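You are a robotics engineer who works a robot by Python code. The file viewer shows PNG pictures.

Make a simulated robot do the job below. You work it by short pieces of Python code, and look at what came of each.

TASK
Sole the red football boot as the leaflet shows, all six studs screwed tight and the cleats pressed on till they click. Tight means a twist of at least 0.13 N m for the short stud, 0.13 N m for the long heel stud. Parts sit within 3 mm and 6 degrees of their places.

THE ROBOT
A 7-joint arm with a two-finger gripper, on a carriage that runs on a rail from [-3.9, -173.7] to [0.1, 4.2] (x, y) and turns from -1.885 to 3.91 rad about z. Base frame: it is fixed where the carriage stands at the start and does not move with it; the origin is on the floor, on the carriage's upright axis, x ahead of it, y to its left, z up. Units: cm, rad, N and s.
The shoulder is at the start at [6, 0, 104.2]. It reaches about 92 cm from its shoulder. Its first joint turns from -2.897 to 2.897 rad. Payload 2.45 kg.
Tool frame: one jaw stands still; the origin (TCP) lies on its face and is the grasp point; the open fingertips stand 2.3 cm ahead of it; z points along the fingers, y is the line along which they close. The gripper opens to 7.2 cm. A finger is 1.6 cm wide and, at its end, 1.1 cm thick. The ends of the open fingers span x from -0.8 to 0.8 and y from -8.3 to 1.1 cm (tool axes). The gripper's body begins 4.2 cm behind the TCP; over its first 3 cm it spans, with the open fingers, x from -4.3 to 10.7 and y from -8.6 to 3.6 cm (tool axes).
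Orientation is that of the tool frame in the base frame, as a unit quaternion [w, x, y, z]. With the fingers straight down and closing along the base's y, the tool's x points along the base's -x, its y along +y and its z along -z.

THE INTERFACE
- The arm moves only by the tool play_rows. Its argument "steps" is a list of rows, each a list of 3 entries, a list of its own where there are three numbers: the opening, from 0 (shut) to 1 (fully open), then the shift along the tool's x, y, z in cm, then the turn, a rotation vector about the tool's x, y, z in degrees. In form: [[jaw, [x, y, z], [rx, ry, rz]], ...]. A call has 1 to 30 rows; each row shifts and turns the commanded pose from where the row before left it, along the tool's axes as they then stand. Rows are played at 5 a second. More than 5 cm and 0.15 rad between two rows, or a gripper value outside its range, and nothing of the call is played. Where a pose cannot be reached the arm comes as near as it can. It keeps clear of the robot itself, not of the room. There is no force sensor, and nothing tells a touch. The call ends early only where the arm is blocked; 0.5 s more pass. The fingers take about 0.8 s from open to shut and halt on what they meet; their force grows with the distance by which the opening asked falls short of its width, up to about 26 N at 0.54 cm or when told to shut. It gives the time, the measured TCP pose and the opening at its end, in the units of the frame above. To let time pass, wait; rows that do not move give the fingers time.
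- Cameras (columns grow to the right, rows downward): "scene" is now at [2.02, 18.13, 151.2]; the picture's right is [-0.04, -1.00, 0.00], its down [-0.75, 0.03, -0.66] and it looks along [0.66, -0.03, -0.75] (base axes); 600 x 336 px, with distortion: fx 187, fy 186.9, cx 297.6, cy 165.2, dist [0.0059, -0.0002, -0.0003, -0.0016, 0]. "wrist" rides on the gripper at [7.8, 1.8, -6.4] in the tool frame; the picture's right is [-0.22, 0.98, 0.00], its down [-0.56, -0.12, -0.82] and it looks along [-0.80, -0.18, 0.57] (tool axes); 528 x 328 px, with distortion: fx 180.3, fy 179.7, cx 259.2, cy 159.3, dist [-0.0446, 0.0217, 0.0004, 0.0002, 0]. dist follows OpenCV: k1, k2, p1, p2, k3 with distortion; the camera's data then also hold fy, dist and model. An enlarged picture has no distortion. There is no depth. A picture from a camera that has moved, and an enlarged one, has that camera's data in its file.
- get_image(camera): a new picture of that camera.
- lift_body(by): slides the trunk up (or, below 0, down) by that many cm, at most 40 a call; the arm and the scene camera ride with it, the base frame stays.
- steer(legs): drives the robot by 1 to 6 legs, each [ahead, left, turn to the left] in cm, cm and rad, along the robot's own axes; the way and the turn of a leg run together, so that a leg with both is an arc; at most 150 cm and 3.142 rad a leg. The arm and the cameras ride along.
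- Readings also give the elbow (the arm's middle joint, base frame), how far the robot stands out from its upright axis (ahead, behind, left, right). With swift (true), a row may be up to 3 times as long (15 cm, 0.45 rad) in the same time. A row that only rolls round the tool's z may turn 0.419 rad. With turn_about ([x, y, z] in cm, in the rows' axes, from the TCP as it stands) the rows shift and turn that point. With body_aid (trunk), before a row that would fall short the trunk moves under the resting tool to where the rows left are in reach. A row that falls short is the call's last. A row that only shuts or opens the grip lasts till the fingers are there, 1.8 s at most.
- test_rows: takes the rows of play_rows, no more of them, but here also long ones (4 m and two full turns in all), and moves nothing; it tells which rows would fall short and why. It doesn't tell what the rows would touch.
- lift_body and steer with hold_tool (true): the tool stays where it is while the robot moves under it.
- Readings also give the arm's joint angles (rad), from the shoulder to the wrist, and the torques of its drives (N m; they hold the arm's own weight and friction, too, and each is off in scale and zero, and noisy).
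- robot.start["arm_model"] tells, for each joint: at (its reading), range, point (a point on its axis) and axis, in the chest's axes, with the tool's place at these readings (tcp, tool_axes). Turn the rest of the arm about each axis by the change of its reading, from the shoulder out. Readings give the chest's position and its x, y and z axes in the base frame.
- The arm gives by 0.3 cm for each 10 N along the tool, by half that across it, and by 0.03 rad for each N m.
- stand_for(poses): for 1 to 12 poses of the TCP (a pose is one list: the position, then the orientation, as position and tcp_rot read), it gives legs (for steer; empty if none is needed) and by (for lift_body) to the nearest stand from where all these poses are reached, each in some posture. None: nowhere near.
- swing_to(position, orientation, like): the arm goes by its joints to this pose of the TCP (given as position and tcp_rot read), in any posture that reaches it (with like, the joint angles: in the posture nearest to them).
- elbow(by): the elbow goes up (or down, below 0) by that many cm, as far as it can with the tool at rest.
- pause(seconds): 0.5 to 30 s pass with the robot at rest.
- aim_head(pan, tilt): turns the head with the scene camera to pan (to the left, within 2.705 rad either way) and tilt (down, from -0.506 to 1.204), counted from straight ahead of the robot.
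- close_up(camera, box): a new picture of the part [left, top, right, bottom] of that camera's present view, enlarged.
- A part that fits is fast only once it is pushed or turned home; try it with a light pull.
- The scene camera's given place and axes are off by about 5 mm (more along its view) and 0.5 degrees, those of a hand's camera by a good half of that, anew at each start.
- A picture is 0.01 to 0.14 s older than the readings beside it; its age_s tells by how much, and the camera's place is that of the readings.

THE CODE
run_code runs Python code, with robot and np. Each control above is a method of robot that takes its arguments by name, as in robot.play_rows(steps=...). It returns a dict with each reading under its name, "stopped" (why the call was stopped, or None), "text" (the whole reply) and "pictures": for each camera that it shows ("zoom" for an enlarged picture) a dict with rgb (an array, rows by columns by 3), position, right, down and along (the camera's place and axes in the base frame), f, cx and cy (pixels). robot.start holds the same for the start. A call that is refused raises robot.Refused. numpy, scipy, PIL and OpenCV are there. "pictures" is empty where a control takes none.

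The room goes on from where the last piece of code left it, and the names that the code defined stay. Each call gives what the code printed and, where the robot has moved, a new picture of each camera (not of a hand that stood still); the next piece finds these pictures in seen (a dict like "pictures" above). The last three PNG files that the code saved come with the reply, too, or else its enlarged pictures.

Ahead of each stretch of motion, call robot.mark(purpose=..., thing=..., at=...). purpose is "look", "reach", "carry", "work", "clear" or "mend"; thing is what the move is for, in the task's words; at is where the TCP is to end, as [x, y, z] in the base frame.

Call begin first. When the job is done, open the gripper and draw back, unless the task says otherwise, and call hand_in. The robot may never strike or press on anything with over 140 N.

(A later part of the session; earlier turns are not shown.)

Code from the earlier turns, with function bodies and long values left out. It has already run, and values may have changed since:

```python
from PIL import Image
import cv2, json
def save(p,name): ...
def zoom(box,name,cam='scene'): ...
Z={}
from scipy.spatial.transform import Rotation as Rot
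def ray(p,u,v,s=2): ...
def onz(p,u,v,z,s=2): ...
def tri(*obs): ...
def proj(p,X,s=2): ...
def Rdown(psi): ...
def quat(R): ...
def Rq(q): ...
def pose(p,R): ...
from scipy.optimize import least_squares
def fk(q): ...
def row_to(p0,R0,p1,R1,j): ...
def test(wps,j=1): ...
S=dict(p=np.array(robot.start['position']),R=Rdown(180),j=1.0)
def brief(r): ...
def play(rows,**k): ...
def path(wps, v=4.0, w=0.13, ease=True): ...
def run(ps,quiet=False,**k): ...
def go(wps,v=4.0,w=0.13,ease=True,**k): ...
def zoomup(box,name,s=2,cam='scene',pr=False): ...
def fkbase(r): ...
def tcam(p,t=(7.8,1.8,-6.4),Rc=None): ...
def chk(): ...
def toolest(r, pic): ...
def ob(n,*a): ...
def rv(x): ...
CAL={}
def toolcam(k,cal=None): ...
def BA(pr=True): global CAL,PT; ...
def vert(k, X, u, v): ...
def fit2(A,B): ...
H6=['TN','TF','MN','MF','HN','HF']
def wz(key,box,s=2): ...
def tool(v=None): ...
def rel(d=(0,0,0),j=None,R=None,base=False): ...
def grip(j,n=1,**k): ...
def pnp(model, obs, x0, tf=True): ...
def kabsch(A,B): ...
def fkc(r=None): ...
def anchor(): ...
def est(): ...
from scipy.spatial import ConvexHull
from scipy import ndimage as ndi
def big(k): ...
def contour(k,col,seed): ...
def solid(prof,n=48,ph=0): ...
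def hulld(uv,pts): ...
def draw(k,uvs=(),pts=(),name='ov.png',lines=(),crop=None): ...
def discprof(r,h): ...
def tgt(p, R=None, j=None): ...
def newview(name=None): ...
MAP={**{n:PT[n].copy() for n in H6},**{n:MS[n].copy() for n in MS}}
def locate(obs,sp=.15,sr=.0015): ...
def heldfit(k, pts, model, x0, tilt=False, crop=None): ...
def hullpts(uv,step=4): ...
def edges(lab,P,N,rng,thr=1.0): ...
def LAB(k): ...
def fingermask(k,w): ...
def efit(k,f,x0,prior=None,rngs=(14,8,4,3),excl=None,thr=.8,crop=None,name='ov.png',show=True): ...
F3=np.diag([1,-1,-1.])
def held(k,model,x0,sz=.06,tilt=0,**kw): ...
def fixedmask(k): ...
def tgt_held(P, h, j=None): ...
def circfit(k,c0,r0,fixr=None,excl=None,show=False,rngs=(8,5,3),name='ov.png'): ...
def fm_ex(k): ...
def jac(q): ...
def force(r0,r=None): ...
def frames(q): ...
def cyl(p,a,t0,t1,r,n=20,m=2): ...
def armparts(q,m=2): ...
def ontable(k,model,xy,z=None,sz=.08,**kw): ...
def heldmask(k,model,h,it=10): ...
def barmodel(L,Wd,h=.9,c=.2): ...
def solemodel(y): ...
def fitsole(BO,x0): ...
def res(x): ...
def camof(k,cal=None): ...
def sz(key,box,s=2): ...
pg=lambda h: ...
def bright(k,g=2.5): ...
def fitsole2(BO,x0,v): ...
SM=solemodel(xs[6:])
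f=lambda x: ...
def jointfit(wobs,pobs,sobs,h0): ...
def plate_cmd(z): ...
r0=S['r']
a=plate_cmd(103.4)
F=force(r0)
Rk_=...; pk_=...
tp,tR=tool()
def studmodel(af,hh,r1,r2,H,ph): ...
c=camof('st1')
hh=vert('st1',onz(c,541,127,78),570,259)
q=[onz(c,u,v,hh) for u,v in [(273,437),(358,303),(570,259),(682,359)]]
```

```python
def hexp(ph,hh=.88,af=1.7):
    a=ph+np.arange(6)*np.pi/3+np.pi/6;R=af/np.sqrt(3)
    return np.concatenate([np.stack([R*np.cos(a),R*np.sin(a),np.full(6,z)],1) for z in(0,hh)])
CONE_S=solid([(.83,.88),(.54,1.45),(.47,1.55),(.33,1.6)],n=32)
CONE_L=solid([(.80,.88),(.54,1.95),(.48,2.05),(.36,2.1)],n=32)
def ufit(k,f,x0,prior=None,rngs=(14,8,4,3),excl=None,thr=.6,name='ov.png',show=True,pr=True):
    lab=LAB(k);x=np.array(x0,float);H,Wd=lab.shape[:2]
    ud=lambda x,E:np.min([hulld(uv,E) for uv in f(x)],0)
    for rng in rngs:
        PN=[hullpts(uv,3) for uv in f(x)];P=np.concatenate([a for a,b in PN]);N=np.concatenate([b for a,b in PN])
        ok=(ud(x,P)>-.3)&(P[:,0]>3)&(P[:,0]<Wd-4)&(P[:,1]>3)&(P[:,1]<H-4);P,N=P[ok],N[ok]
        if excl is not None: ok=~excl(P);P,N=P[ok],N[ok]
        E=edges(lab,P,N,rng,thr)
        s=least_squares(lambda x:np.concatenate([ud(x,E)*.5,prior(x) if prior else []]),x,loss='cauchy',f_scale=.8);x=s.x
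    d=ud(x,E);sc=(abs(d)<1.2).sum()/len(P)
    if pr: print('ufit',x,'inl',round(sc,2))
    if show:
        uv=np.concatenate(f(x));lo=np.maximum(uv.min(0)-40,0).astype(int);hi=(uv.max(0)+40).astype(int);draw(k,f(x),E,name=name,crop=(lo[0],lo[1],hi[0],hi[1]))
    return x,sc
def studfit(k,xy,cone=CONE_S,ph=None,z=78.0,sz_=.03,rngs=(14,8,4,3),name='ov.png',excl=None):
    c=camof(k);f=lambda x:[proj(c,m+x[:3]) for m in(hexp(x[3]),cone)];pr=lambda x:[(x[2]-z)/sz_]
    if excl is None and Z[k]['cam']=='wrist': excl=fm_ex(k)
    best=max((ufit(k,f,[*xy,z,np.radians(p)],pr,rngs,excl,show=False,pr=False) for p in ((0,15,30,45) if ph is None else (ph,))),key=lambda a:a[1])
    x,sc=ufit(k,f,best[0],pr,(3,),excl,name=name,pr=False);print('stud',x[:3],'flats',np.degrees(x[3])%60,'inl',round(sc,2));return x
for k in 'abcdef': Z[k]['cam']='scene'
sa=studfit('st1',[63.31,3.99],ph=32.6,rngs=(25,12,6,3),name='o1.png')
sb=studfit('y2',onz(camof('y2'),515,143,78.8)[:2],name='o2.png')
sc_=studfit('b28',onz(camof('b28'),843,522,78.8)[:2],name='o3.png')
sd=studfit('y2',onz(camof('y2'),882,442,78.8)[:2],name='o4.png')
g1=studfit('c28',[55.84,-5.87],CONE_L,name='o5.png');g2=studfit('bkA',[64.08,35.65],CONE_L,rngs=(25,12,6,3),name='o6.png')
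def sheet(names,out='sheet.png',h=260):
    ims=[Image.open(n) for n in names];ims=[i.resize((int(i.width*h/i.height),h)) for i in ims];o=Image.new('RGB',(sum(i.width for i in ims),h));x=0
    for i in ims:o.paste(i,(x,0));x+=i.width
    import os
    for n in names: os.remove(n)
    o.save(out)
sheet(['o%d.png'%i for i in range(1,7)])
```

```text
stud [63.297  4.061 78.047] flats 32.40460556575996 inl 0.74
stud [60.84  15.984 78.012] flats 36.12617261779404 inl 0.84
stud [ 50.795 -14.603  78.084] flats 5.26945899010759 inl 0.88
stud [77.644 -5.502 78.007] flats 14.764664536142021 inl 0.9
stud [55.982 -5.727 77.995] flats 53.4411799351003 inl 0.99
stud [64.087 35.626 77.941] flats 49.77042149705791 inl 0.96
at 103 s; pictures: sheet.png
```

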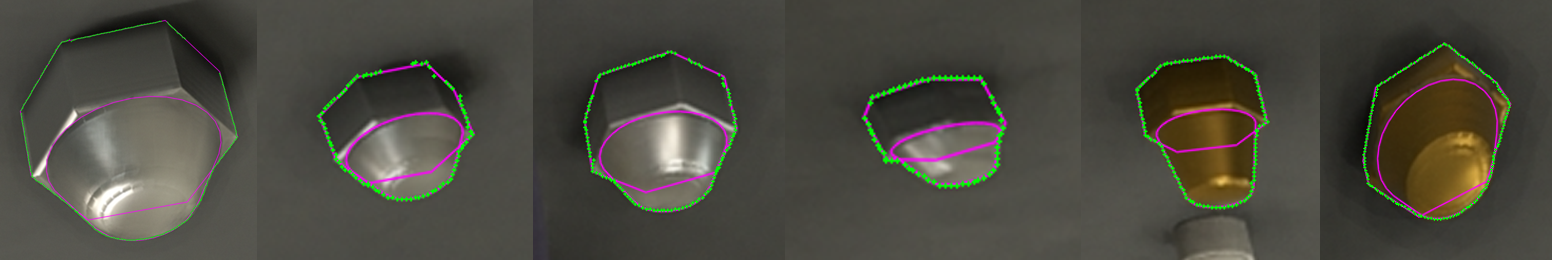

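```python
robot.mark(purpose='clear',thing='black outsole',at=[64.1,-14.2,107])
run([rel((0.05,0,0.2),j=0.88,base=True)]*2,quiet=True)
go([rel((0.12,0,0.8),j=0.9,base=True),rel((0.12,0,3.6),j=0.85,base=True)],v=1.5,quiet=True)
def gpose(xy,psi,h,clear=.15,half=.85,zb=78.02,tip=.25):
    R=Rdown(psi);return np.array([xy[0],xy[1],zb+tip+2.3+h])+(half+clear)*R[:,1],R
psi=186.1;p,R=gpose(sb,psi,0)
robot.mark(purpose='reach',thing='short stud',at=list(p))
go([([62,3,109],Rdown(135),0.6),([61,15,101],Rdown(175),0.45),(p+[0,0,4],R,0.42)],w=.145,quiet=True)
go([(p+[0,0,2.2],R,0.42)],v=.7,ease=False)
newview();wz('k',[195,60,315,140]);x=studfit('k',sb[:2],ph=36,rngs=(30,14,6,3))
```

```text
t 110.1 pos [60.66, 16.71, 82.88] err [-0.074 -0.269  0.11 ] rerr [ 0.     0.    -0.255] w 3.05 stop None
  q [-0.003, 0.953, 0.356, 1.625, -0.686, 0.761, 0.316] tq [-1.35, -24.92, 3.49, -4.46, -0.18, -0.11, 0.12] chest [0.12, 3.86, 104.18]
w41 tool [60.577 16.733 82.898] -cmd [-0.157 -0.245  0.128] rot-cmd [-0.109 -0.007 -0.3  ]
stud [60.734 16.055 78.118] flats 35.886872076763446 inl 0.88
at 110 s; pictures: scene, wrist, k.png, ov.png
```

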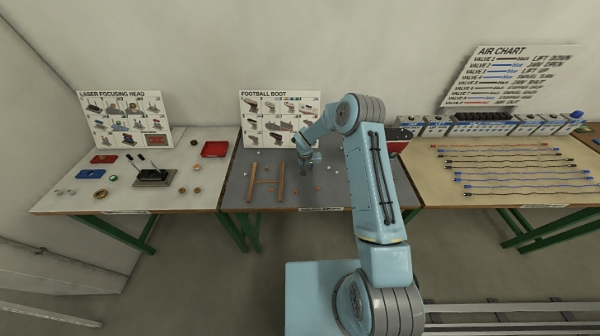

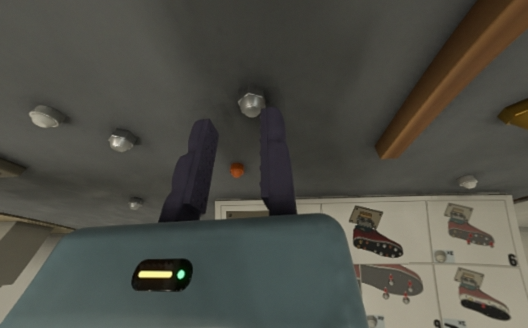

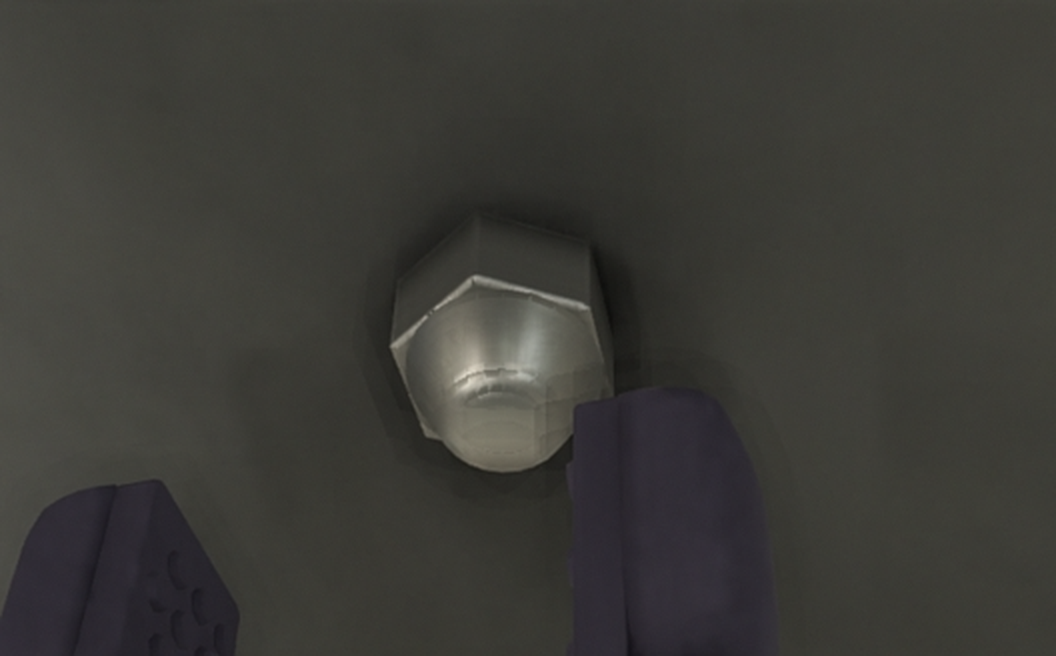

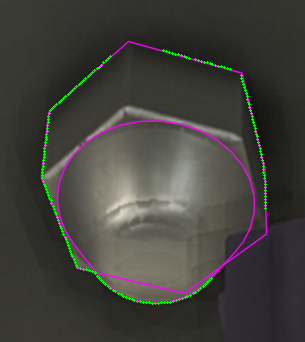

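```python
def wq(key,box):
    r=robot.close_up(camera='wrist',box=box);p=r['pictures']['zoom'];p.update(cam='wrist',view=S['view'],w=S['r']['width'],ja=S['r']['joint angles']);Z[key]=p;return p
def show(k,g=1.0,s=1.0,name=None,crop=None):
    im=np.clip(big(k).astype(float)*g,0,255).astype(np.uint8)
    if crop: im=im[crop[1]:crop[3],crop[0]:crop[2]]
    im=Image.fromarray(im);im.resize((int(im.width*s),int(im.height*s)),Image.LANCZOS).save(name or k+'.png')
wq('f_sd',[110,185,165,222]);wq('f_wm',[15,95,85,140]);wq('f_o',[210,152,265,188]);wq('f_wf',[440,165,495,200])
p,R=gpose([x[0]+.04,x[1]],186.0,0,clear=.12,zb=78.06)
go([tgt(p+[0,0,1.2],R=Rdown(186.2),j=.36),tgt(p,R=Rdown(186.2),j=.33)],v=.6,ease=False,quiet=True);grip(0)
newview();zb=tool()[0][2]-78.04
def heldstud(k,h0,cone=CONE_S,sz_=.04,name='ov.png',Rt=None,rngs=(14,8,4,3),show=True):
    c=toolcam(k);Rt=F3 if Rt is None else Rt;f=lambda x:[proj(c,m@Rt.T+x[:3]) for m in(hexp(np.pi/2+x[3]),cone)]
    x,sc=ufit(k,f,[*h0[:3],0],lambda x:[(x[2]-h0[2])/sz_,x[3]/.01,(x[1]+.82)/.03],rngs,fm_ex(k),name=name,show=show);return x[:3]
wq('k',[210,90,290,145]);hs=heldstud('k',[0,-.83,zb],name='o1.png')
def overpin(n,psi,h,dz,R=None):
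    R=Rdown(psi) if R is None else R;return MAP[n]+[0,0,dz]-R@h,R
robot.mark(purpose='carry',thing='short stud',at=list(overpin('TN',320,hs,0)[0]))
p,R=overpin('TN',320,hs,1.0)
go([rel((0,0,-3)),([60,15,100],Rdown(225),0),([58.5,6,109],Rdown(280),0),(p+[0,0,2],R,0)],w=.145,quiet=True)
go([(p,R,0)],v=.6,ease=False);print(S['r']['text'].split('\n')[7])
newview();wz('k',[150,30,350,190])
```

```text
t 112.2 pos [60.83, 17.05, 80.54] err [-0.    -0.215  0.058] rerr [-0.114 -0.006  0.109] w 1.63 stop None
  q [-0.017, 0.998, 0.34, 1.606, -0.689, 0.726, 0.328] tq [-1.27, -25.36, 3.54, -4.41, -0.16, -0.03, 0.07] chest [0.13, 3.87, 104.18]
w42 tool [60.75  16.987 80.598] -cmd [-0.08  -0.279  0.116] rot-cmd [-0.059 -0.05   0.081]
ufit [ 0.149 -0.763  2.487 -0.004] inl 0.82
t 117.4 pos [58.06, -4.68, 106.67] err [-0.119 -0.134  0.389] rerr [-0.294 -0.137  0.014] w 1.58 stop None
  q [0.761, 0.681, 0.955, 1.606, -0.988, 1.382, -2.506] tq [-1.58, -19.25, 5.61, -5.85, -0.15, -0.23, 0.1] chest [0.15, 3.92, 104.35]
joints allow a turn about the tool's z of: [6.283, -0.524]
w43 tool [ 58.079  -4.691 106.521] -cmd [-0.1   -0.145  0.24 ] rot-cmd [-0.157 -0.112 -0.021]
at 117 s; pictures: scene, wrist, o1.png, k.png
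```

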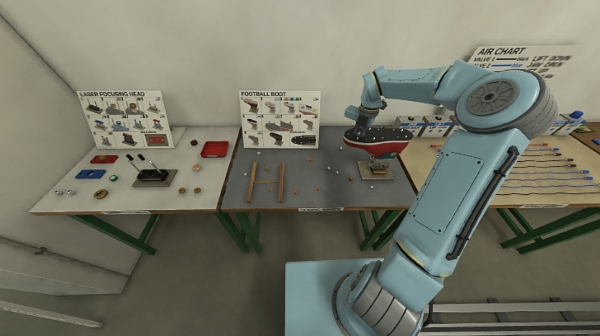

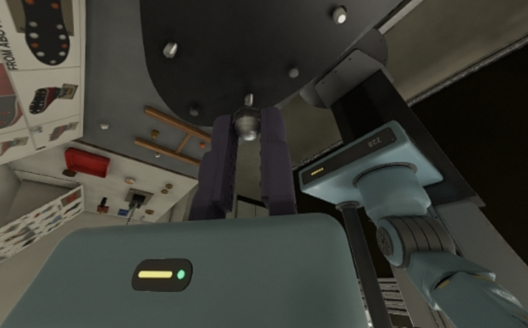

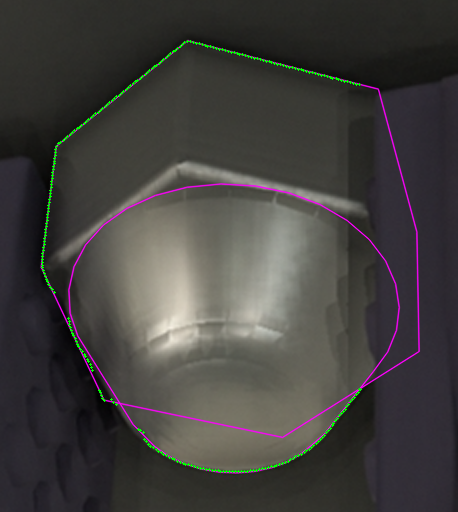

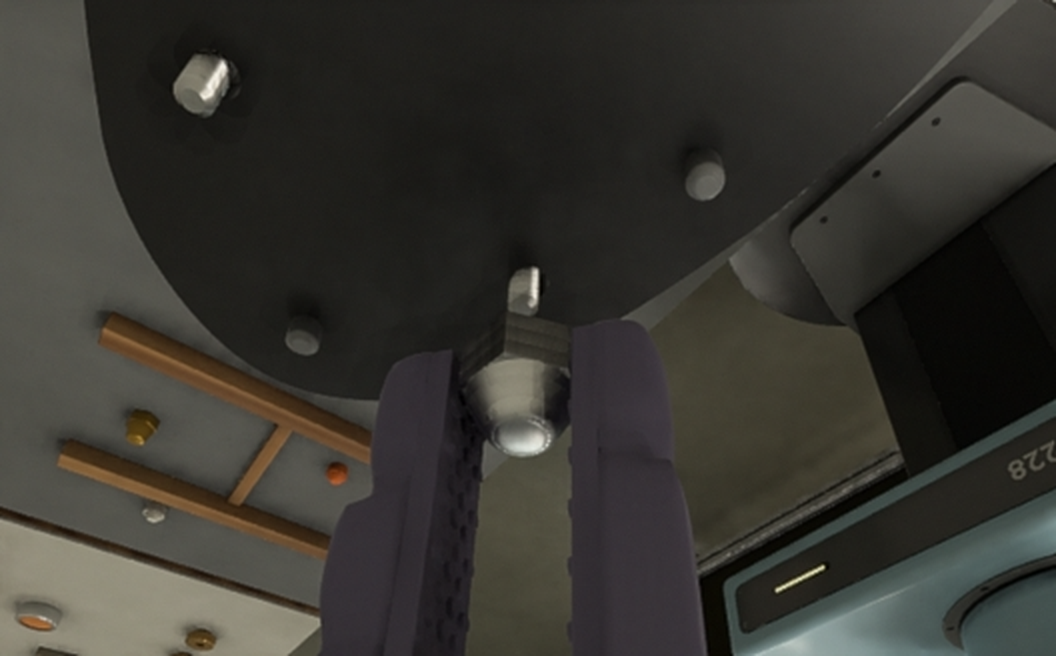

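```python
OT=102.13
PIN=solid([(.25,0),(.25,.50),(.145,.66)],n=32);PEG=solid([(.255,0),(.275,.33),(.14,.46)],n=32)
FEAT={n:dict(p=np.array([*MAP[n][:2],OT]),m=[PIN]) for n in H6}
FEAT.update({n:dict(p=np.array([*MAP['o'+n][:2],OT]),m=[PEG]) for n in ['t','fN','fF','wN','wF','hN','hF']})
def occl(k,heldm=None):
    c=toolcam(k);m=np.zeros(big(k).shape[:2],np.uint8);w=Z[k]['w']
    def add(P):
        uv=np.clip(proj(c,P),-5000,5000);cv2.fillConvexPoly(m,np.round(uv[ConvexHull(uv).vertices]).astype(np.int32),1)
    for s_,y0 in((1,.08),(-1,-w-.08)):
        add([[x,y0+s_*y,z] for x in(-.82,.82) for y,z in((0,2.34),(1.2,2.34),(0,-3.5),(1.45,-3.5),(1.35,1))])
    add([[x,y,z] for x in(-2,2.1) for y in(-8.6,3.0) for z in(-4.1,-6)])
    if heldm is not None: add(heldm)
    return ndi.binary_dilation(m,iterations=6)
def featzoom(n,key,P=None,half=(42,26)):
    P=FEAT[n]['p']+[0,0,.4] if P is None else P
    c=camof(dict(view=S['view'],f=180.3,cx=259.2,cy=159.3));q=P-c['position'];z=q@c['along']
    if z<4: return None
    xy=np.array([q@c['right'],q@c['down']])/z;r2=xy@xy;u,v=xy*(1-.0446*r2+.0217*r2*r2)*[180.3,179.7]+[259.2,159.3]
    if not(12<u<516 and 10<v<222): return None
    u=np.clip(u,half[0],528-half[0]);v=np.clip(v,half[1],328-half[1])
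    return wq(key,[int(u-half[0]),int(v-half[1]),int(u+half[0]),int(v+half[1])])
def outline(uvs,step=3):
    PN=[hullpts(uv,step) for uv in uvs];P=np.concatenate([a for a,b in PN]);N=np.concatenate([b for a,b in PN]);ok=np.min([hulld(uv,P) for uv in uvs],0)>-.3;return P[ok],N[ok]
def coarse(lab,P,N,rng=36,mask=None):
    L=cv2.GaussianBlur(lab,(0,0),1.5);gx=cv2.Sobel(L,cv2.CV_32F,1,0)/8;gy=cv2.Sobel(L,cv2.CV_32F,0,1)/8
    if mask is not None: gx[mask]=0;gy[mask]=0
    d=np.arange(-rng,rng+1,2);D=np.stack(np.meshgrid(d,d),-1).reshape(-1,2);Q=np.round(P[None]+D[:,None]).astype(int);Q[...,0]=Q[...,0].clip(0,lab.shape[1]-1);Q[...,1]=Q[...,1].clip(0,lab.shape[0]-1)
    g=np.linalg.norm(gx[Q[...,1],Q[...,0]]*N[None,:,:1]+gy[Q[...,1],Q[...,0]]*N[None,:,1:],axis=-1);sc=np.sqrt(np.minimum(g,2.5)).mean(1)*np.exp(-.15*(D**2).sum(1)/rng**2);i=sc.argmax();return D[i]
def autoloc(heldm=None,names=None,target=None,maxd=19,sheetn='loc.png'):
    v=S['view'];CAL['v'][v]=np.zeros(6);use=[]
    for n in names or FEAT:
        if np.linalg.norm(FEAT[n]['p']-camof(dict(view=v,f=1,cx=0,cy=0))['position'])>maxd: continue
        k='L'+n
        if featzoom(n,k,half=(42,26) if FEAT[n]['m'][0] is PIN or FEAT[n]['m'][0] is PEG else (64,40)) is None: continue
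        m=occl(k,heldm);uvs=[proj(camof(k),M+FEAT[n]['p']) for M in FEAT[n]['m']];P,N=outline(uvs);H,Wd=m.shape
        vis=lambda P,m=m:(P[:,0]>4)&(P[:,0]<Wd-5)&(P[:,1]>4)&(P[:,1]<H-5)&~m[np.round(P[:,1]).astype(int).clip(0,H-1),np.round(P[:,0]).astype(int).clip(0,Wd-1)]
        ok=vis(P)
        if ok.mean()<.45: continue
        lab=LAB(k);d=coarse(lab,P[ok],N[ok],mask=m);use.append(dict(n=n,k=k,lab=lab,vis=vis,d=d))
    U=lambda u:[proj(camof(u['k']),M+FEAT[u['n']]['p']) for M in FEAT[u['n']]['m']]
    for u in use:   # a 2-D shift per feature first
        uvs=U(u);d=u['d'].astype(float)
        for rng in(6,3):
            P,N=outline([a+d for a in uvs]);ok=u['vis'](P);E=edges(u['lab'],P[ok],N[ok],rng,.3)
            if len(E)<12: break
            d=least_squares(lambda d:np.min([hulld(a+d,E) for a in uvs],0),d,loss='cauchy',f_scale=1.5).x
        u['E']=E;u['q']=(abs(np.min([hulld(a+d,E) for a in uvs],0))<2).sum()/max(ok.sum(),1) if len(E) else 0
        u['X']=FEAT[u['n']]['p']+[0,0,.3];u['uv']=proj(camof(u['k']),u['X'])+d
    use=[u for u in use if u['q']>.45]
    def res(x):
        CAL['v'][v]=x;return np.concatenate([(proj(camof(u['k']),u['X'])-u['uv'])/(2.5 if u['n']==target else 4) for u in use]+[x/[.12,.12,.1,.0015,.0015,.0015]])
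    s=least_squares(res,np.zeros(6),loss='soft_l1');res(s.x)
    out={u['n']:onz(camof(u['k']),*u['uv'],u['X'][2])-[0,0,.3] for u in use}
    print('autoloc',s.x[:3],{n:(out[n]-FEAT[n]['p'])[:2].round(2).tolist() for n in out})
    ns=[]
    for u in use:
        uv=np.concatenate(U(u));lo=np.maximum(uv.min(0)-25,0).astype(int);hi=(uv.max(0)+25).astype(int);draw(u['k'],U(u),u['E'],name='_%s.png'%u['n'],crop=(lo[0],lo[1],hi[0],hi[1]));ns.append('_%s.png'%u['n'])
    if ns: sheet(ns,sheetn,h=150)
    return out
def hm(h,cone=CONE_S,Rt=F3): return np.concatenate([hexp(np.pi/2),cone])@Rt.T+h
o=autoloc(hm(hs),target='TN')
wq('k',[210,90,290,145]);hs=heldstud('k',hs,name='o1.png',show=False)
tp,tR=tool();print(tp+tR@hs,o.get('TN'))
```

```text
autoloc [0.045 0.084 0.007] {'TN': [0.01, -0.0], 'TF': [0.0, -0.01], 'MN': [0.01, -0.0], 't': [-0.08, 0.08], 'fN': [-0.07, 0.03]}
ufit [ 0.108 -0.782  2.549 -0.003] inl 0.71
[ 58.715  -4.085 103.979] [ 58.796  -4.058 102.13 ]
at 117 s; pictures: loc.png
```

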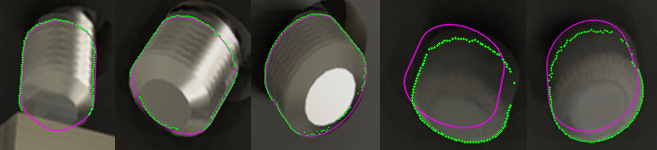

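```python
hs=np.array([.12,-.78,2.53]);r0=S['r']
go([tgt_held(MAP['TN']+[0,0,.6],hs),tgt_held(MAP['TN']+[0,0,.12],hs)],v=.3,ease=False);print(force(r0))
newview();o=autoloc(hm(hs),names=H6);tp,tR=tool();print(tp+tR@hs-MAP['TN']);wq('k',[200,70,300,150]);show('k',1.5,.6)
```

```text
t 118.6 pos [58.14, -4.62, 105.45] err [-0.101 -0.111  0.253] rerr [-0.294 -0.137  0.014] w 1.58 stop None
  q [0.757, 0.693, 0.948, 1.623, -0.991, 1.351, -2.484] tq [-0.97, -19.77, 5.94, -5.55, -0.06, -0.23, 0.08] chest [0.15, 3.91, 104.35]
[ 0.475 -0.265 -0.291]
w44 tool [ 58.143  -4.62  105.386] -cmd [-0.098 -0.111  0.189] rot-cmd [-0.162 -0.146  0.062]
autoloc [-0.04   0.064  0.013] {'TF': [-0.0, 0.01], 'MN': [0.01, -0.0]}
[-0.083  0.015  0.075]
at 119 s; pictures: scene, wrist, loc.png, k.png
```

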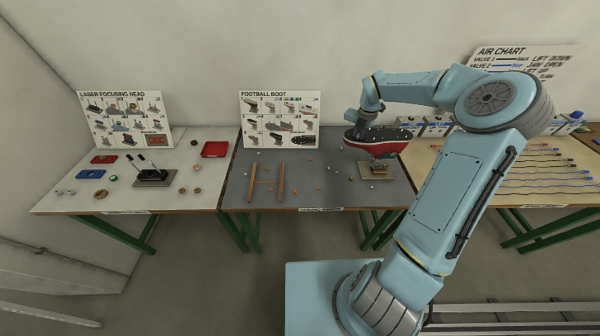

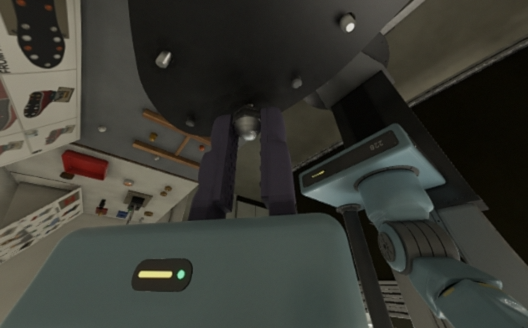

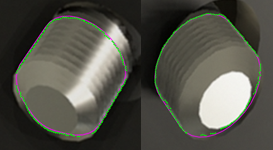

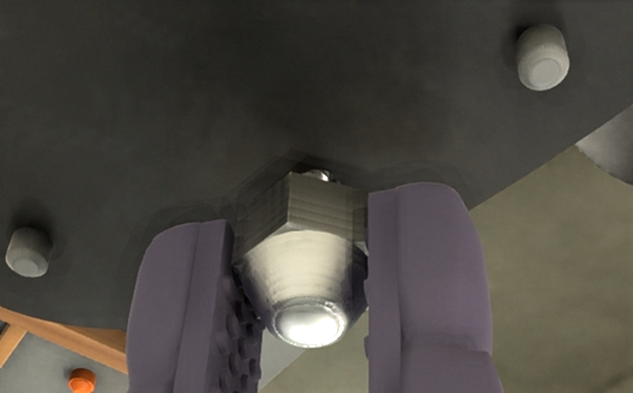

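```python
r0=S['r']
go([tgt_held(MAP['TN']+[-.01,0,-.02],hs),tgt_held(MAP['TN']+[-.01,0,-.35],hs)],v=.15,ease=False);print(force(r0))
newview();o=autoloc(hm(hs),names=H6);tp,tR=tool();print(tp+tR@hs-MAP['TN']);wq('k',[200,70,300,150]);show('k',1.5,.6)
```

```text
t 119.7 pos [58.23, -4.73, 104.9] err [-0.084 -0.206  0.128] rerr [-0.147 -0.068  0.014] w 1.65 stop None
  q [0.754, 0.7, 0.942, 1.625, -0.993, 1.342, -2.477] tq [-1.99, -20.4, 6.37, -6.2, -0.18, -0.25, 0.12] chest [0.15, 3.89, 104.34]
[-0.594 -0.167 -1.767]
w45 tool [ 58.246  -4.669 104.869] -cmd [-0.068 -0.146  0.098] rot-cmd [-0.111 -0.087 -0.022]
autoloc [-0.037  0.065  0.027] {'TF': [-0.0, 0.0], 'MN': [0.0, -0.0]}
[ 0.022 -0.032 -0.428]
at 120 s; pictures: scene, wrist, loc.png, k.png
```

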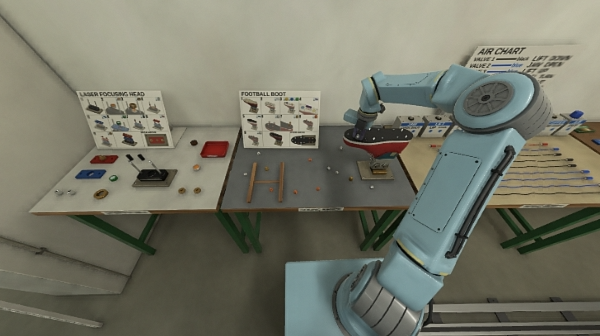

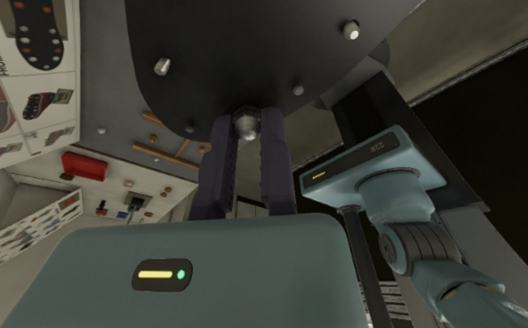

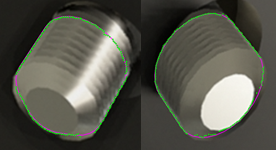

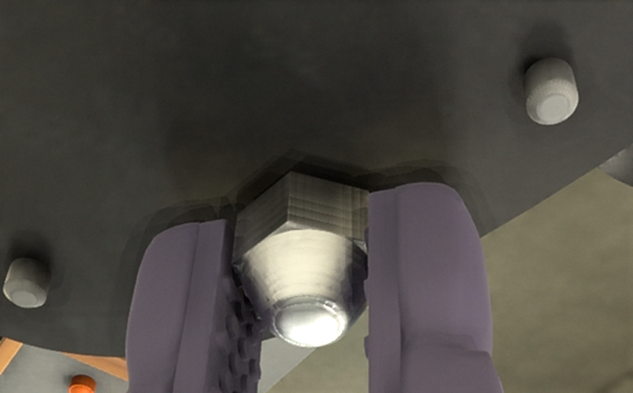

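```python
r0=S['r']
go([rel((0,0.01,-0.2),base=True)],v=.1,ease=False);print(force(r0))
newview();o=autoloc(hm(hs),names=H6);tp,tR=tool();print(tp+tR@hs-MAP['TN']);wq('k',[200,70,300,150]);show('k',1.5,.6)
```

```text
t 120.4 pos [58.24, -4.73, 104.9] err [-0.074 -0.216  0.328] rerr [-0.147 -0.068  0.014] w 1.6 stop None
  q [0.754, 0.7, 0.942, 1.625, -0.995, 1.342, -2.475] tq [-2.85, -19.14, 6.6, -5.1, 0.29, -0.23, 0.06] chest [0.14, 3.88, 104.36]
[ 0.224 -2.368  2.934]
w46 tool [ 58.255  -4.684 104.866] -cmd [-0.06  -0.17   0.294] rot-cmd [-0.173 -0.113 -0.06 ]
autoloc [-0.044  0.086  0.03 ] {'TF': [-0.0, 0.0], 'MN': [0.0, -0.0]}
[ 0.025 -0.029 -0.429]
at 120 s; pictures: scene, wrist, loc.png, k.png
```

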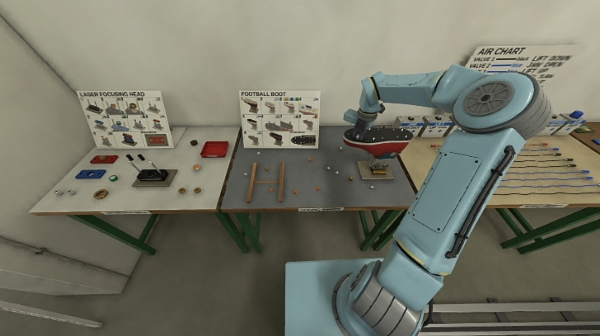

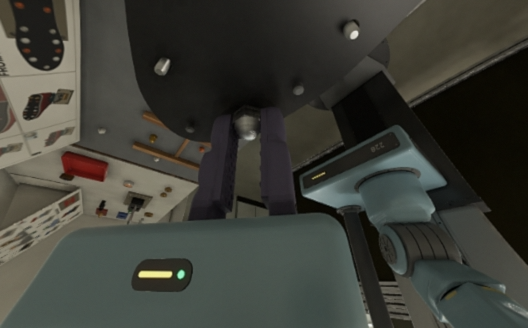

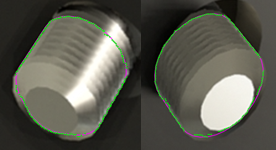

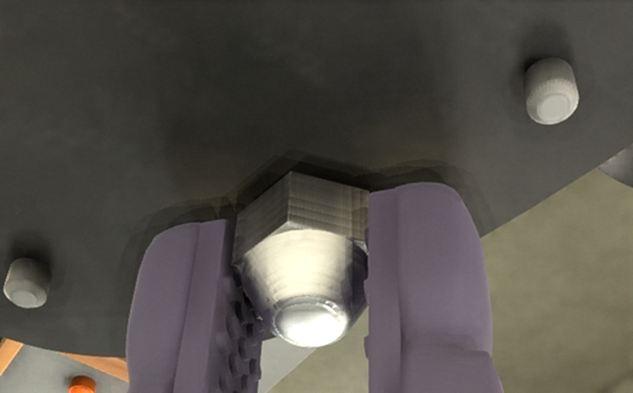

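```python
def roll(deg,h,step=20,j=None,quiet=False):
    j=S['j'] if j is None else j;n=int(np.ceil(abs(deg)/step));c=np.array([h[0],h[1],0.])
    r=play([[float(j),[0,0,0],[0,0,deg/n]]]*n,turn_about=[float(a) for a in c])
    R=S['R']@rv([0,0,np.radians(deg)]);S.update(p=S['p']+S['R']@c-R@c,R=R,j=j)
    if r['stopped']: print('STOPPED',r['text'])
    if not quiet: line(r)
    return r
def line(r):
    R=Rq(r['tcp_rot']);e=np.degrees(Rot.from_matrix(S['R'].T@R).as_rotvec())
    print('t',r['t'],'err',(np.array(r['position'])-S['p']).round(2),'z',r['position'][2],'lag',e.round(1),'w',r['width'],'q7',r['joint angles'][6],'tq',r['joint torques'])
robot.mark(purpose='work',thing='short stud',at=list(S['p']))
for i in range(2): roll(60,hs)
newview();o=autoloc(hm(hs),names=H6);tp,tR=tool();print(tp+tR@hs-MAP['TN']);wq('k',[200,70,300,150]);show('k',1.5,.6)
```

```text
Traceback (most recent call last):
  File "code88", line 13, in <module>
    for i in range(2): roll(60,hs)
                       ~~~~^^^^^^^
  File "code88", line 4, in roll
    r=play([[float(j),[0,0,0],[0,0,deg/n]]]*n,turn_about=[float(a) for a in c])
  File "code11", line 10, in play
    r=robot.play_rows(steps=rows,**k); LOG.append(r); S['r']=r; return r
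Refused: row 1 steps farther than a row can; nothing moved
at 120 s; pictures: scene, wrist
```

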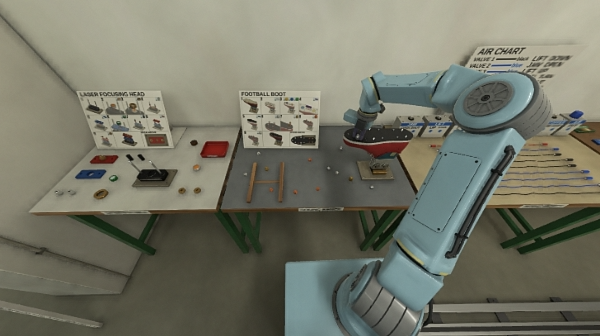

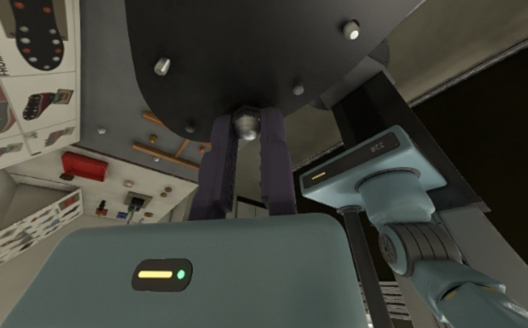

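```python
def roll(deg,h,step=8.5,j=None,quiet=False,dz=0,**k):
    j=S['j'] if j is None else j;n=int(np.ceil(abs(deg)/step));c=np.array([h[0],h[1],0.]);left=n
    while left:
        m=min(left,30);left-=m
        r=play([[float(j),[0,0,float(dz/n)],[0,0,deg/n]]]*m,turn_about=[float(a) for a in c],**k)
        R=S['R']@rv([0,0,np.radians(deg/n*m)]);S.update(p=S['p']+S['R']@c-R@c+R[:,2]*dz/n*m,R=R,j=j)
        if r['stopped']: print('STOPPED',r['text']);break
    if not quiet: line(r)
    return r
for i in range(2): roll(59.5,hs)
newview();o=autoloc(hm(hs),names=H6);tp,tR=tool();print(tp+tR@hs-MAP['TN']);wq('k',[200,70,300,150]);show('k',1.5,.6)
```

```text
t 122.2 err [-0.15 -0.11  0.32] z 104.89 lag [-0.2  0.3 -0.2] w 1.6 q7 -1.508 tq [-2.59, -19.45, 5.07, -6.08, 0.0, -0.74, 0.08]
t 124.0 err [-0.18 -0.01  0.27] z 104.84 lag [0.3 0.1 0.1] w 1.6 q7 -0.564 tq [-2.02, -19.34, 3.51, -6.53, -0.19, -0.62, 0.09]
w47 tool [ 58.638  -3.327 104.887] -cmd [-0.102 -0.105  0.316] rot-cmd [-0.268 -0.139 -0.081]
autoloc [-0.066  0.051 -0.029] {'TF': [0.01, -0.0], 'MN': [0.0, -0.0], 'MF': [-0.01, 0.01]}
[-0.04  -0.002 -0.461]
at 124 s; pictures: scene, wrist, loc.png, k.png
```

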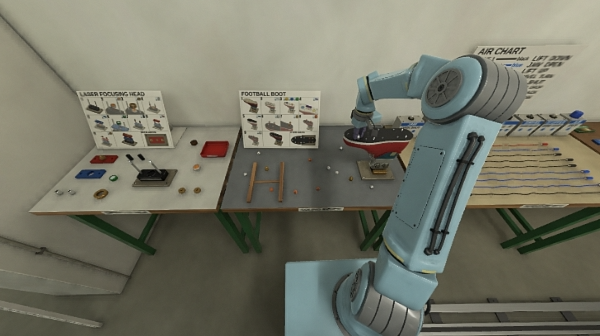

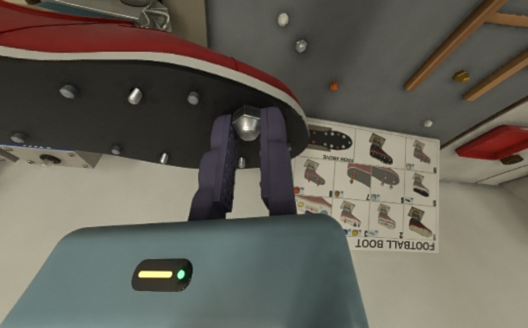

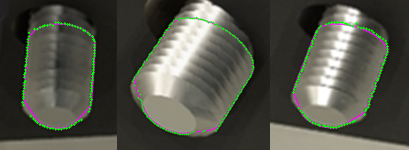

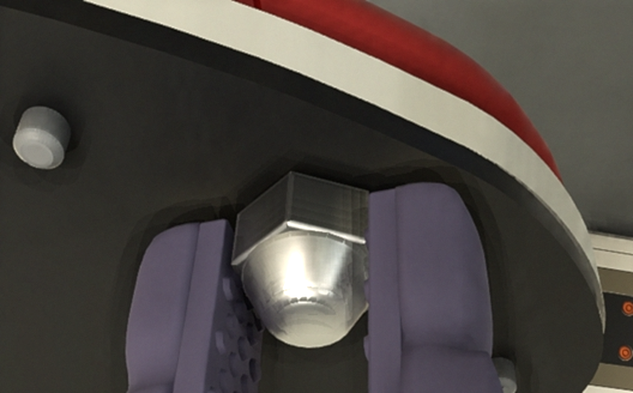

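```python
TURN=119
for i in range(3):
    r=roll(68,hs);TURN+=68
    if r['joint torques'][6]>.2: break
print(TURN,r['text'].split('\n')[7])
newview();o=autoloc(hm(hs),names=H6);tp,tR=tool();print(tp+tR@hs-MAP['TN']);wq('k',[200,70,300,150]);show('k',1.5,.6)
```

```text
t 125.9 err [0.01 0.02 0.27] z 104.84 lag [0.3 0.  0.3] w 1.6 q7 0.487 tq [0.27, -20.09, 0.33, -6.12, -0.71, -0.55, 0.07]
t 127.8 err [-0.08 -0.13  0.29] z 104.86 lag [ 0.2 -0.   0.1] w 1.6 q7 1.52 tq [-0.98, -20.36, 0.45, -5.04, -0.11, 0.24, 0.08]
t 129.7 err [-0.15 -0.17  0.35] z 104.92 lag [0.  0.1 0.3] w 1.6 q7 2.557 tq [-1.17, -18.82, -0.67, -4.73, -0.09, -0.22, 0.08]
323 joints allow a turn about the tool's z of: [2.269, -6.283]
w48 tool [ 58.682  -4.958 104.838] -cmd [-0.065 -0.192  0.266] rot-cmd [-0.018 -0.001 -0.375]
autoloc [-0.009  0.119 -0.031] {'TF': [-0.0, 0.0], 'MN': [0.0, -0.0]}
[ 0.054 -0.011 -0.517]
at 130 s; pictures: scene, wrist, loc.png, k.png
```

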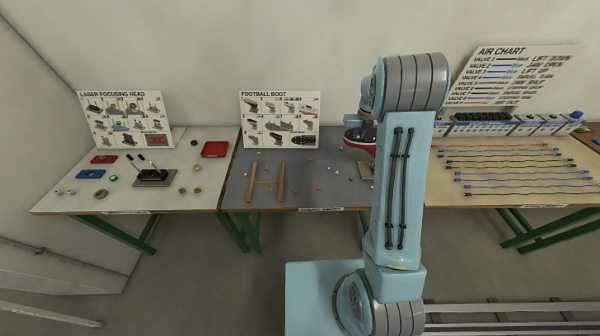

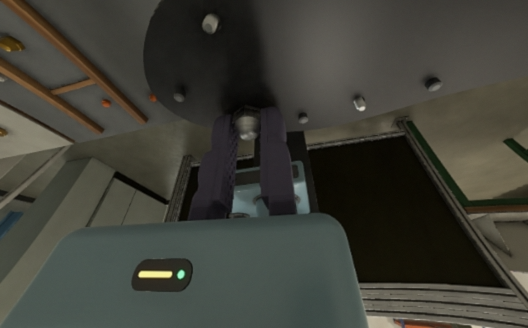

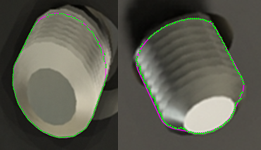

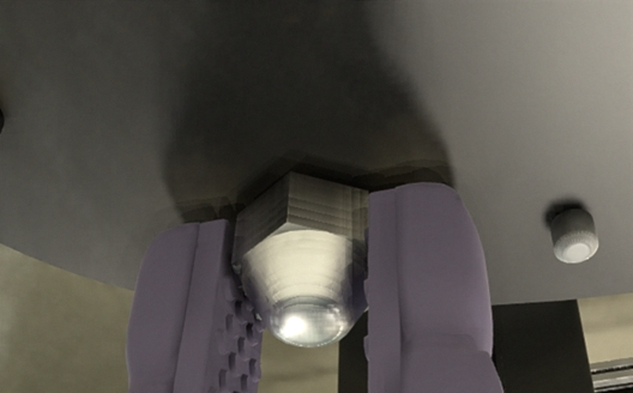

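```python
def regrip(h,back=300,up=0.0,step=20):
    d=.47;c=np.array([h[0],h[1]-d,0.]);jo=.37;n=int(np.ceil(back/step));Z0=[0,0,0]
    rows=[[jo,Z0,Z0],[jo,[0,d,-up],Z0]]+[[jo,Z0,[0,0,-back/n]]]*n+[[jo,Z0,Z0],[jo,[0,-d,0],Z0],[0,Z0,Z0]]
    r=play(rows,turn_about=[float(a) for a in c],swift=True)
    p=S['p']+S['R']@[0,d,-up];R=S['R']@rv([0,0,-np.radians(back)]);p=p+S['R']@c-R@c+R@[0,-d,0];S.update(p=p,R=R,j=0)
    if r['stopped']: print('STOPPED',r['text'])
    line(r);return r
regrip(hs,up=.18)
newview();o=autoloc(hm(hs),names=H6);tp,tR=tool();print(tp+tR@hs-MAP['TN']);wq('k',[210,90,290,145]);h2=heldstud('k',hs,sz_=.15,name='o1.png')
```

```text
t 134.4 err [-0.1  -0.09  0.26] z 105.01 lag [ 0.   0.3 -0.1] w 1.6 q7 -2.103 tq [-2.03, -20.33, 6.28, -5.65, 0.19, -0.35, 0.13]
w49 tool [ 58.054  -4.391 104.943] -cmd [-0.104 -0.151  0.192] rot-cmd [-0.158 -0.19   0.134]
autoloc [-0.072  0.048  0.007] {'TF': [0.0, -0.0]}
[-0.046 -0.044 -0.372]
ufit [ 0.356 -0.695  2.354 -0.001] inl 0.49
at 134 s; pictures: scene, wrist, loc.png, o1.png
```

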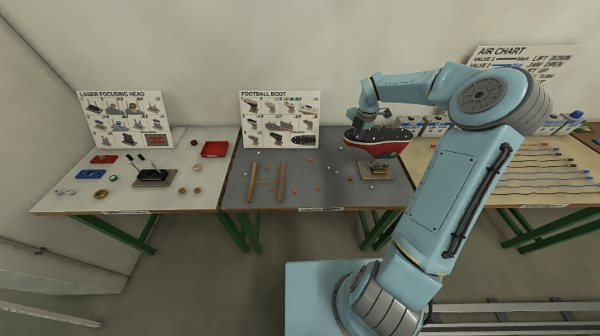

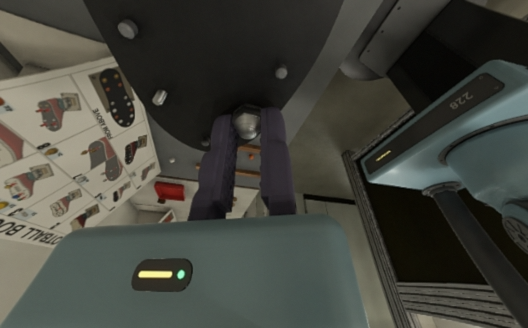

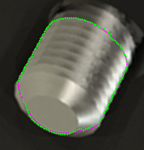

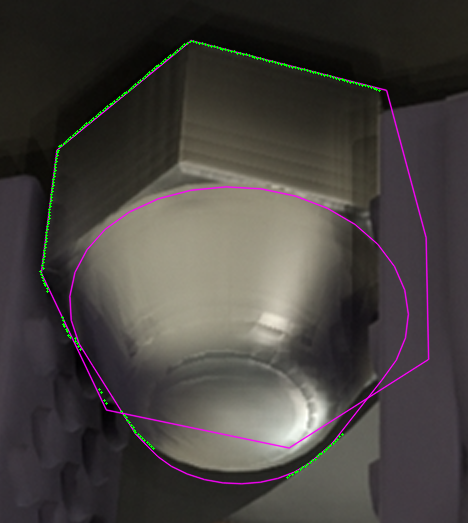

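```python
hs=np.array([.1,-.78,2.67])
for a in (127.5,68,51,51):
    r=roll(a,hs,dz=a/3600);TURN+=a
    if r['joint torques'][6]>.2: break
print(TURN)
newview();o=autoloc(hm(hs),names=H6);tp,tR=tool();print(tp+tR@hs-MAP['TN']);wq('k',[200,70,300,150]);show('k',1.5,.6)
```

```text
t 137.8 err [-0.13 -0.09  0.27] z 104.99 lag [-0.1 -0.3  0.2] w 1.6 q7 -0.07 tq [0.11, -22.26, 1.88, -6.97, -0.44, 0.18, 0.07]
t 139.8 err [ 0.02 -0.2   0.2 ] z 104.9 lag [-0.2 -0.3  0.3] w 1.6 q7 0.974 tq [-2.13, -21.55, 1.87, -6.49, 0.03, 0.04, 0.09]
t 141.3 err [-0.07 -0.21  0.29] z 104.97 lag [-0.3  0.1  0.1] w 1.6 q7 1.745 tq [-1.91, -22.71, 0.75, -6.46, 0.12, 0.28, 0.08]
t 142.8 err [-0.1 -0.2  0.2] z 104.87 lag [-0.2 -0.1 -0. ] w 1.6 q7 2.503 tq [-1.89, -22.83, -0.58, -7.85, 0.21, -0.51, 0.12]
620.5
w50 tool [ 58.658  -4.905 104.87 ] -cmd [-0.134 -0.15   0.201] rot-cmd [-0.13   0.168  0.061]
autoloc [ 0.011  0.064 -0.045] {'TF': [-0.0, 0.0], 'MN': [0.01, -0.0]}
[-0.017 -0.01  -0.641]
at 143 s; pictures: scene, wrist, loc.png, k.png
```

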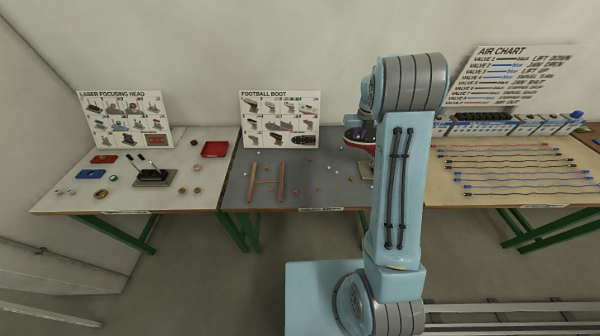

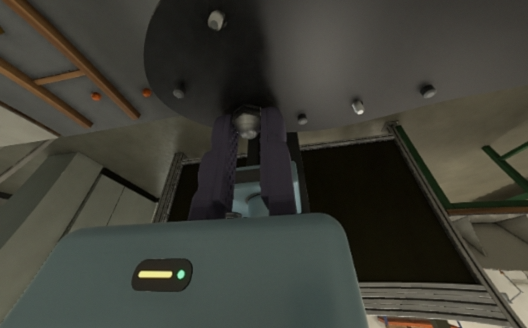

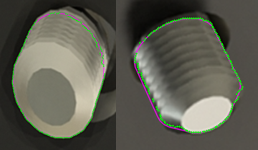

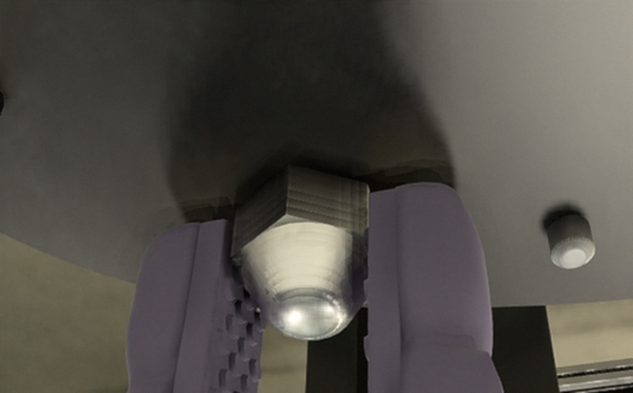

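```python
regrip(hs,up=0.0)
for i in range(11):
    r=roll(25.5,hs,dz=.005);TURN+=25.5
    if r['joint torques'][6]>.19: break
print(TURN)
newview();wq('k',[200,70,300,150]);show('k',1.5,.6)
```

```text
t 147.5 err [-0.23 -0.16  0.34] z 105.01 lag [-0.   0.2 -0.2] w 1.6 q7 -2.154 tq [-1.37, -19.9, 5.62, -6.24, -0.09, -0.25, 0.13]
t 148.5 err [-0.17 -0.06  0.33] z 104.99 lag [0.1 0.1 0.3] w 1.6 q7 -1.719 tq [-1.64, -19.17, 4.64, -5.25, -0.02, -0.21, 0.1]
t 149.4 err [-0.13 -0.16  0.26] z 104.92 lag [-0.1 -0.1  0.1] w 1.6 q7 -1.314 tq [-1.37, -19.4, 3.72, -5.64, -0.17, -0.18, 0.08]
t 150.4 err [ 0.   -0.05  0.33] z 104.98 lag [0.  0.  0.1] w 1.6 q7 -0.902 tq [-0.85, -19.16, 2.91, -5.6, -0.34, -0.23, 0.06]
t 151.4 err [-0.16  0.04  0.35] z 105.0 lag [ 0.  -0.2  0.1] w 1.6 q7 -0.504 tq [-0.11, -19.68, 2.31, -5.41, -0.4, -0.07, 0.1]
t 152.4 err [-0.02 -0.19  0.36] z 105.0 lag [-0.  -0.1  0.1] w 1.6 q7 -0.112 tq [-0.17, -19.52, 1.47, -4.43, -0.38, 0.55, 0.14]
t 153.3 err [-0.06 -0.15  0.33] z 104.97 lag [-0.  -0.1  0.1] w 1.6 q7 0.29 tq [-1.11, -18.43, 1.61, -4.1, -0.19, 0.33, 0.1]
t 154.2 err [ 0.   -0.21  0.42] z 105.05 lag [-0.1 -0.2 -0.1] w 1.6 q7 0.672 tq [-0.65, -20.28, 1.05, -5.25, -0.35, 0.06, 0.08]
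t 155.1 err [-0.12 -0.12  0.39] z 105.02 lag [-0.1 -0.2 -0.1] w 1.6 q7 1.056 tq [-0.61, -19.95, 0.65, -5.75, -0.27, 0.12, 0.09]
t 156.1 err [-0.1  -0.1   0.46] z 105.08 lag [-0.1  0.1  0.1] w 1.6 q7 1.45 tq [-2.72, -19.86, 1.71, -5.43, 0.17, 0.11, 0.13]
t 157.1 err [-0.01 -0.17  0.28] z 104.9 lag [-0.1 -0.1  0.1] w 1.6 q7 1.829 tq [-2.28, -21.22, 0.84, -5.72, 0.16, 0.21, 0.08]
t 158.0 err [-0.01 -0.13  0.36] z 104.97 lag [-0.1 -0.1 -0. ] w 1.6 q7 2.208 tq [-1.83, -21.33, 0.43, -5.89, 0.22, 0.22, 0.07]
901.0
w51 tool [ 58.958  -4.926 104.993] -cmd [-0.1   -0.18   0.379] rot-cmd [-0.069  0.108  0.012]
at 158 s; pictures: scene, wrist, k.png
```

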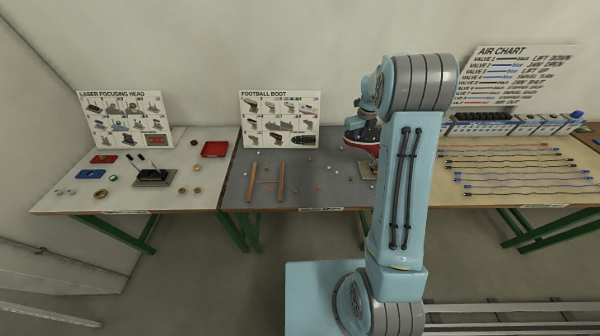

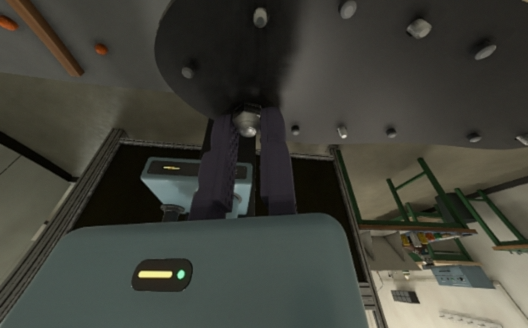

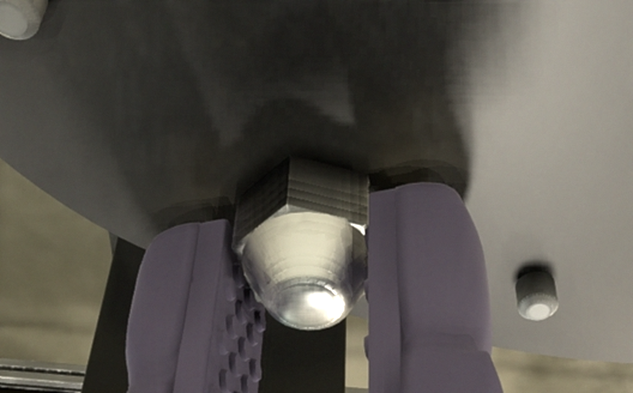

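```python
o=autoloc(hm([.1,-.78,2.8]),names=H6);tp,tR=tool()
def studheight(n,cone=CONE_S,name='o1.png',z0=None):
    # stud on its pin: fit its height with the hand located by the other pins
    wq('k',[205,80,295,145]);c=camof('k');tp,tR=tool();ph=np.arctan2(tR[1,1],tR[0,1])
    f=lambda x:[proj(c,m+[MAP[n][0]+x[2],MAP[n][1]+x[3],x[0]]) for m in(hexp(ph+x[1]),cone)]
    x,sc=ufit('k',f,[OT+.08 if z0 is None else z0,0,0,0],lambda x:[x[1]/.02,x[2]/.004,x[3]/.004],(20,10,5,3),fm_ex('k'),name=name)
    h=tR.T@(np.array([*MAP[n][:2],x[0]])-tp);print('gap',round(x[0]-OT,3),'in tool',h);return h
h2=studheight('TN');sz('t',[345,125,385,150])
```

```text
autoloc [-0.019  0.09  -0.051] {'TF': [-0.0, 0.0], 'MN': [-0.0, -0.01], 'MF': [0.0, 0.0]}
ufit [102.186  -0.001   0.079   0.008] inl 0.48
gap 0.056 in tool [ 0.113 -0.787  2.756]
at 158 s; pictures: loc.png, o1.png, t.png
```

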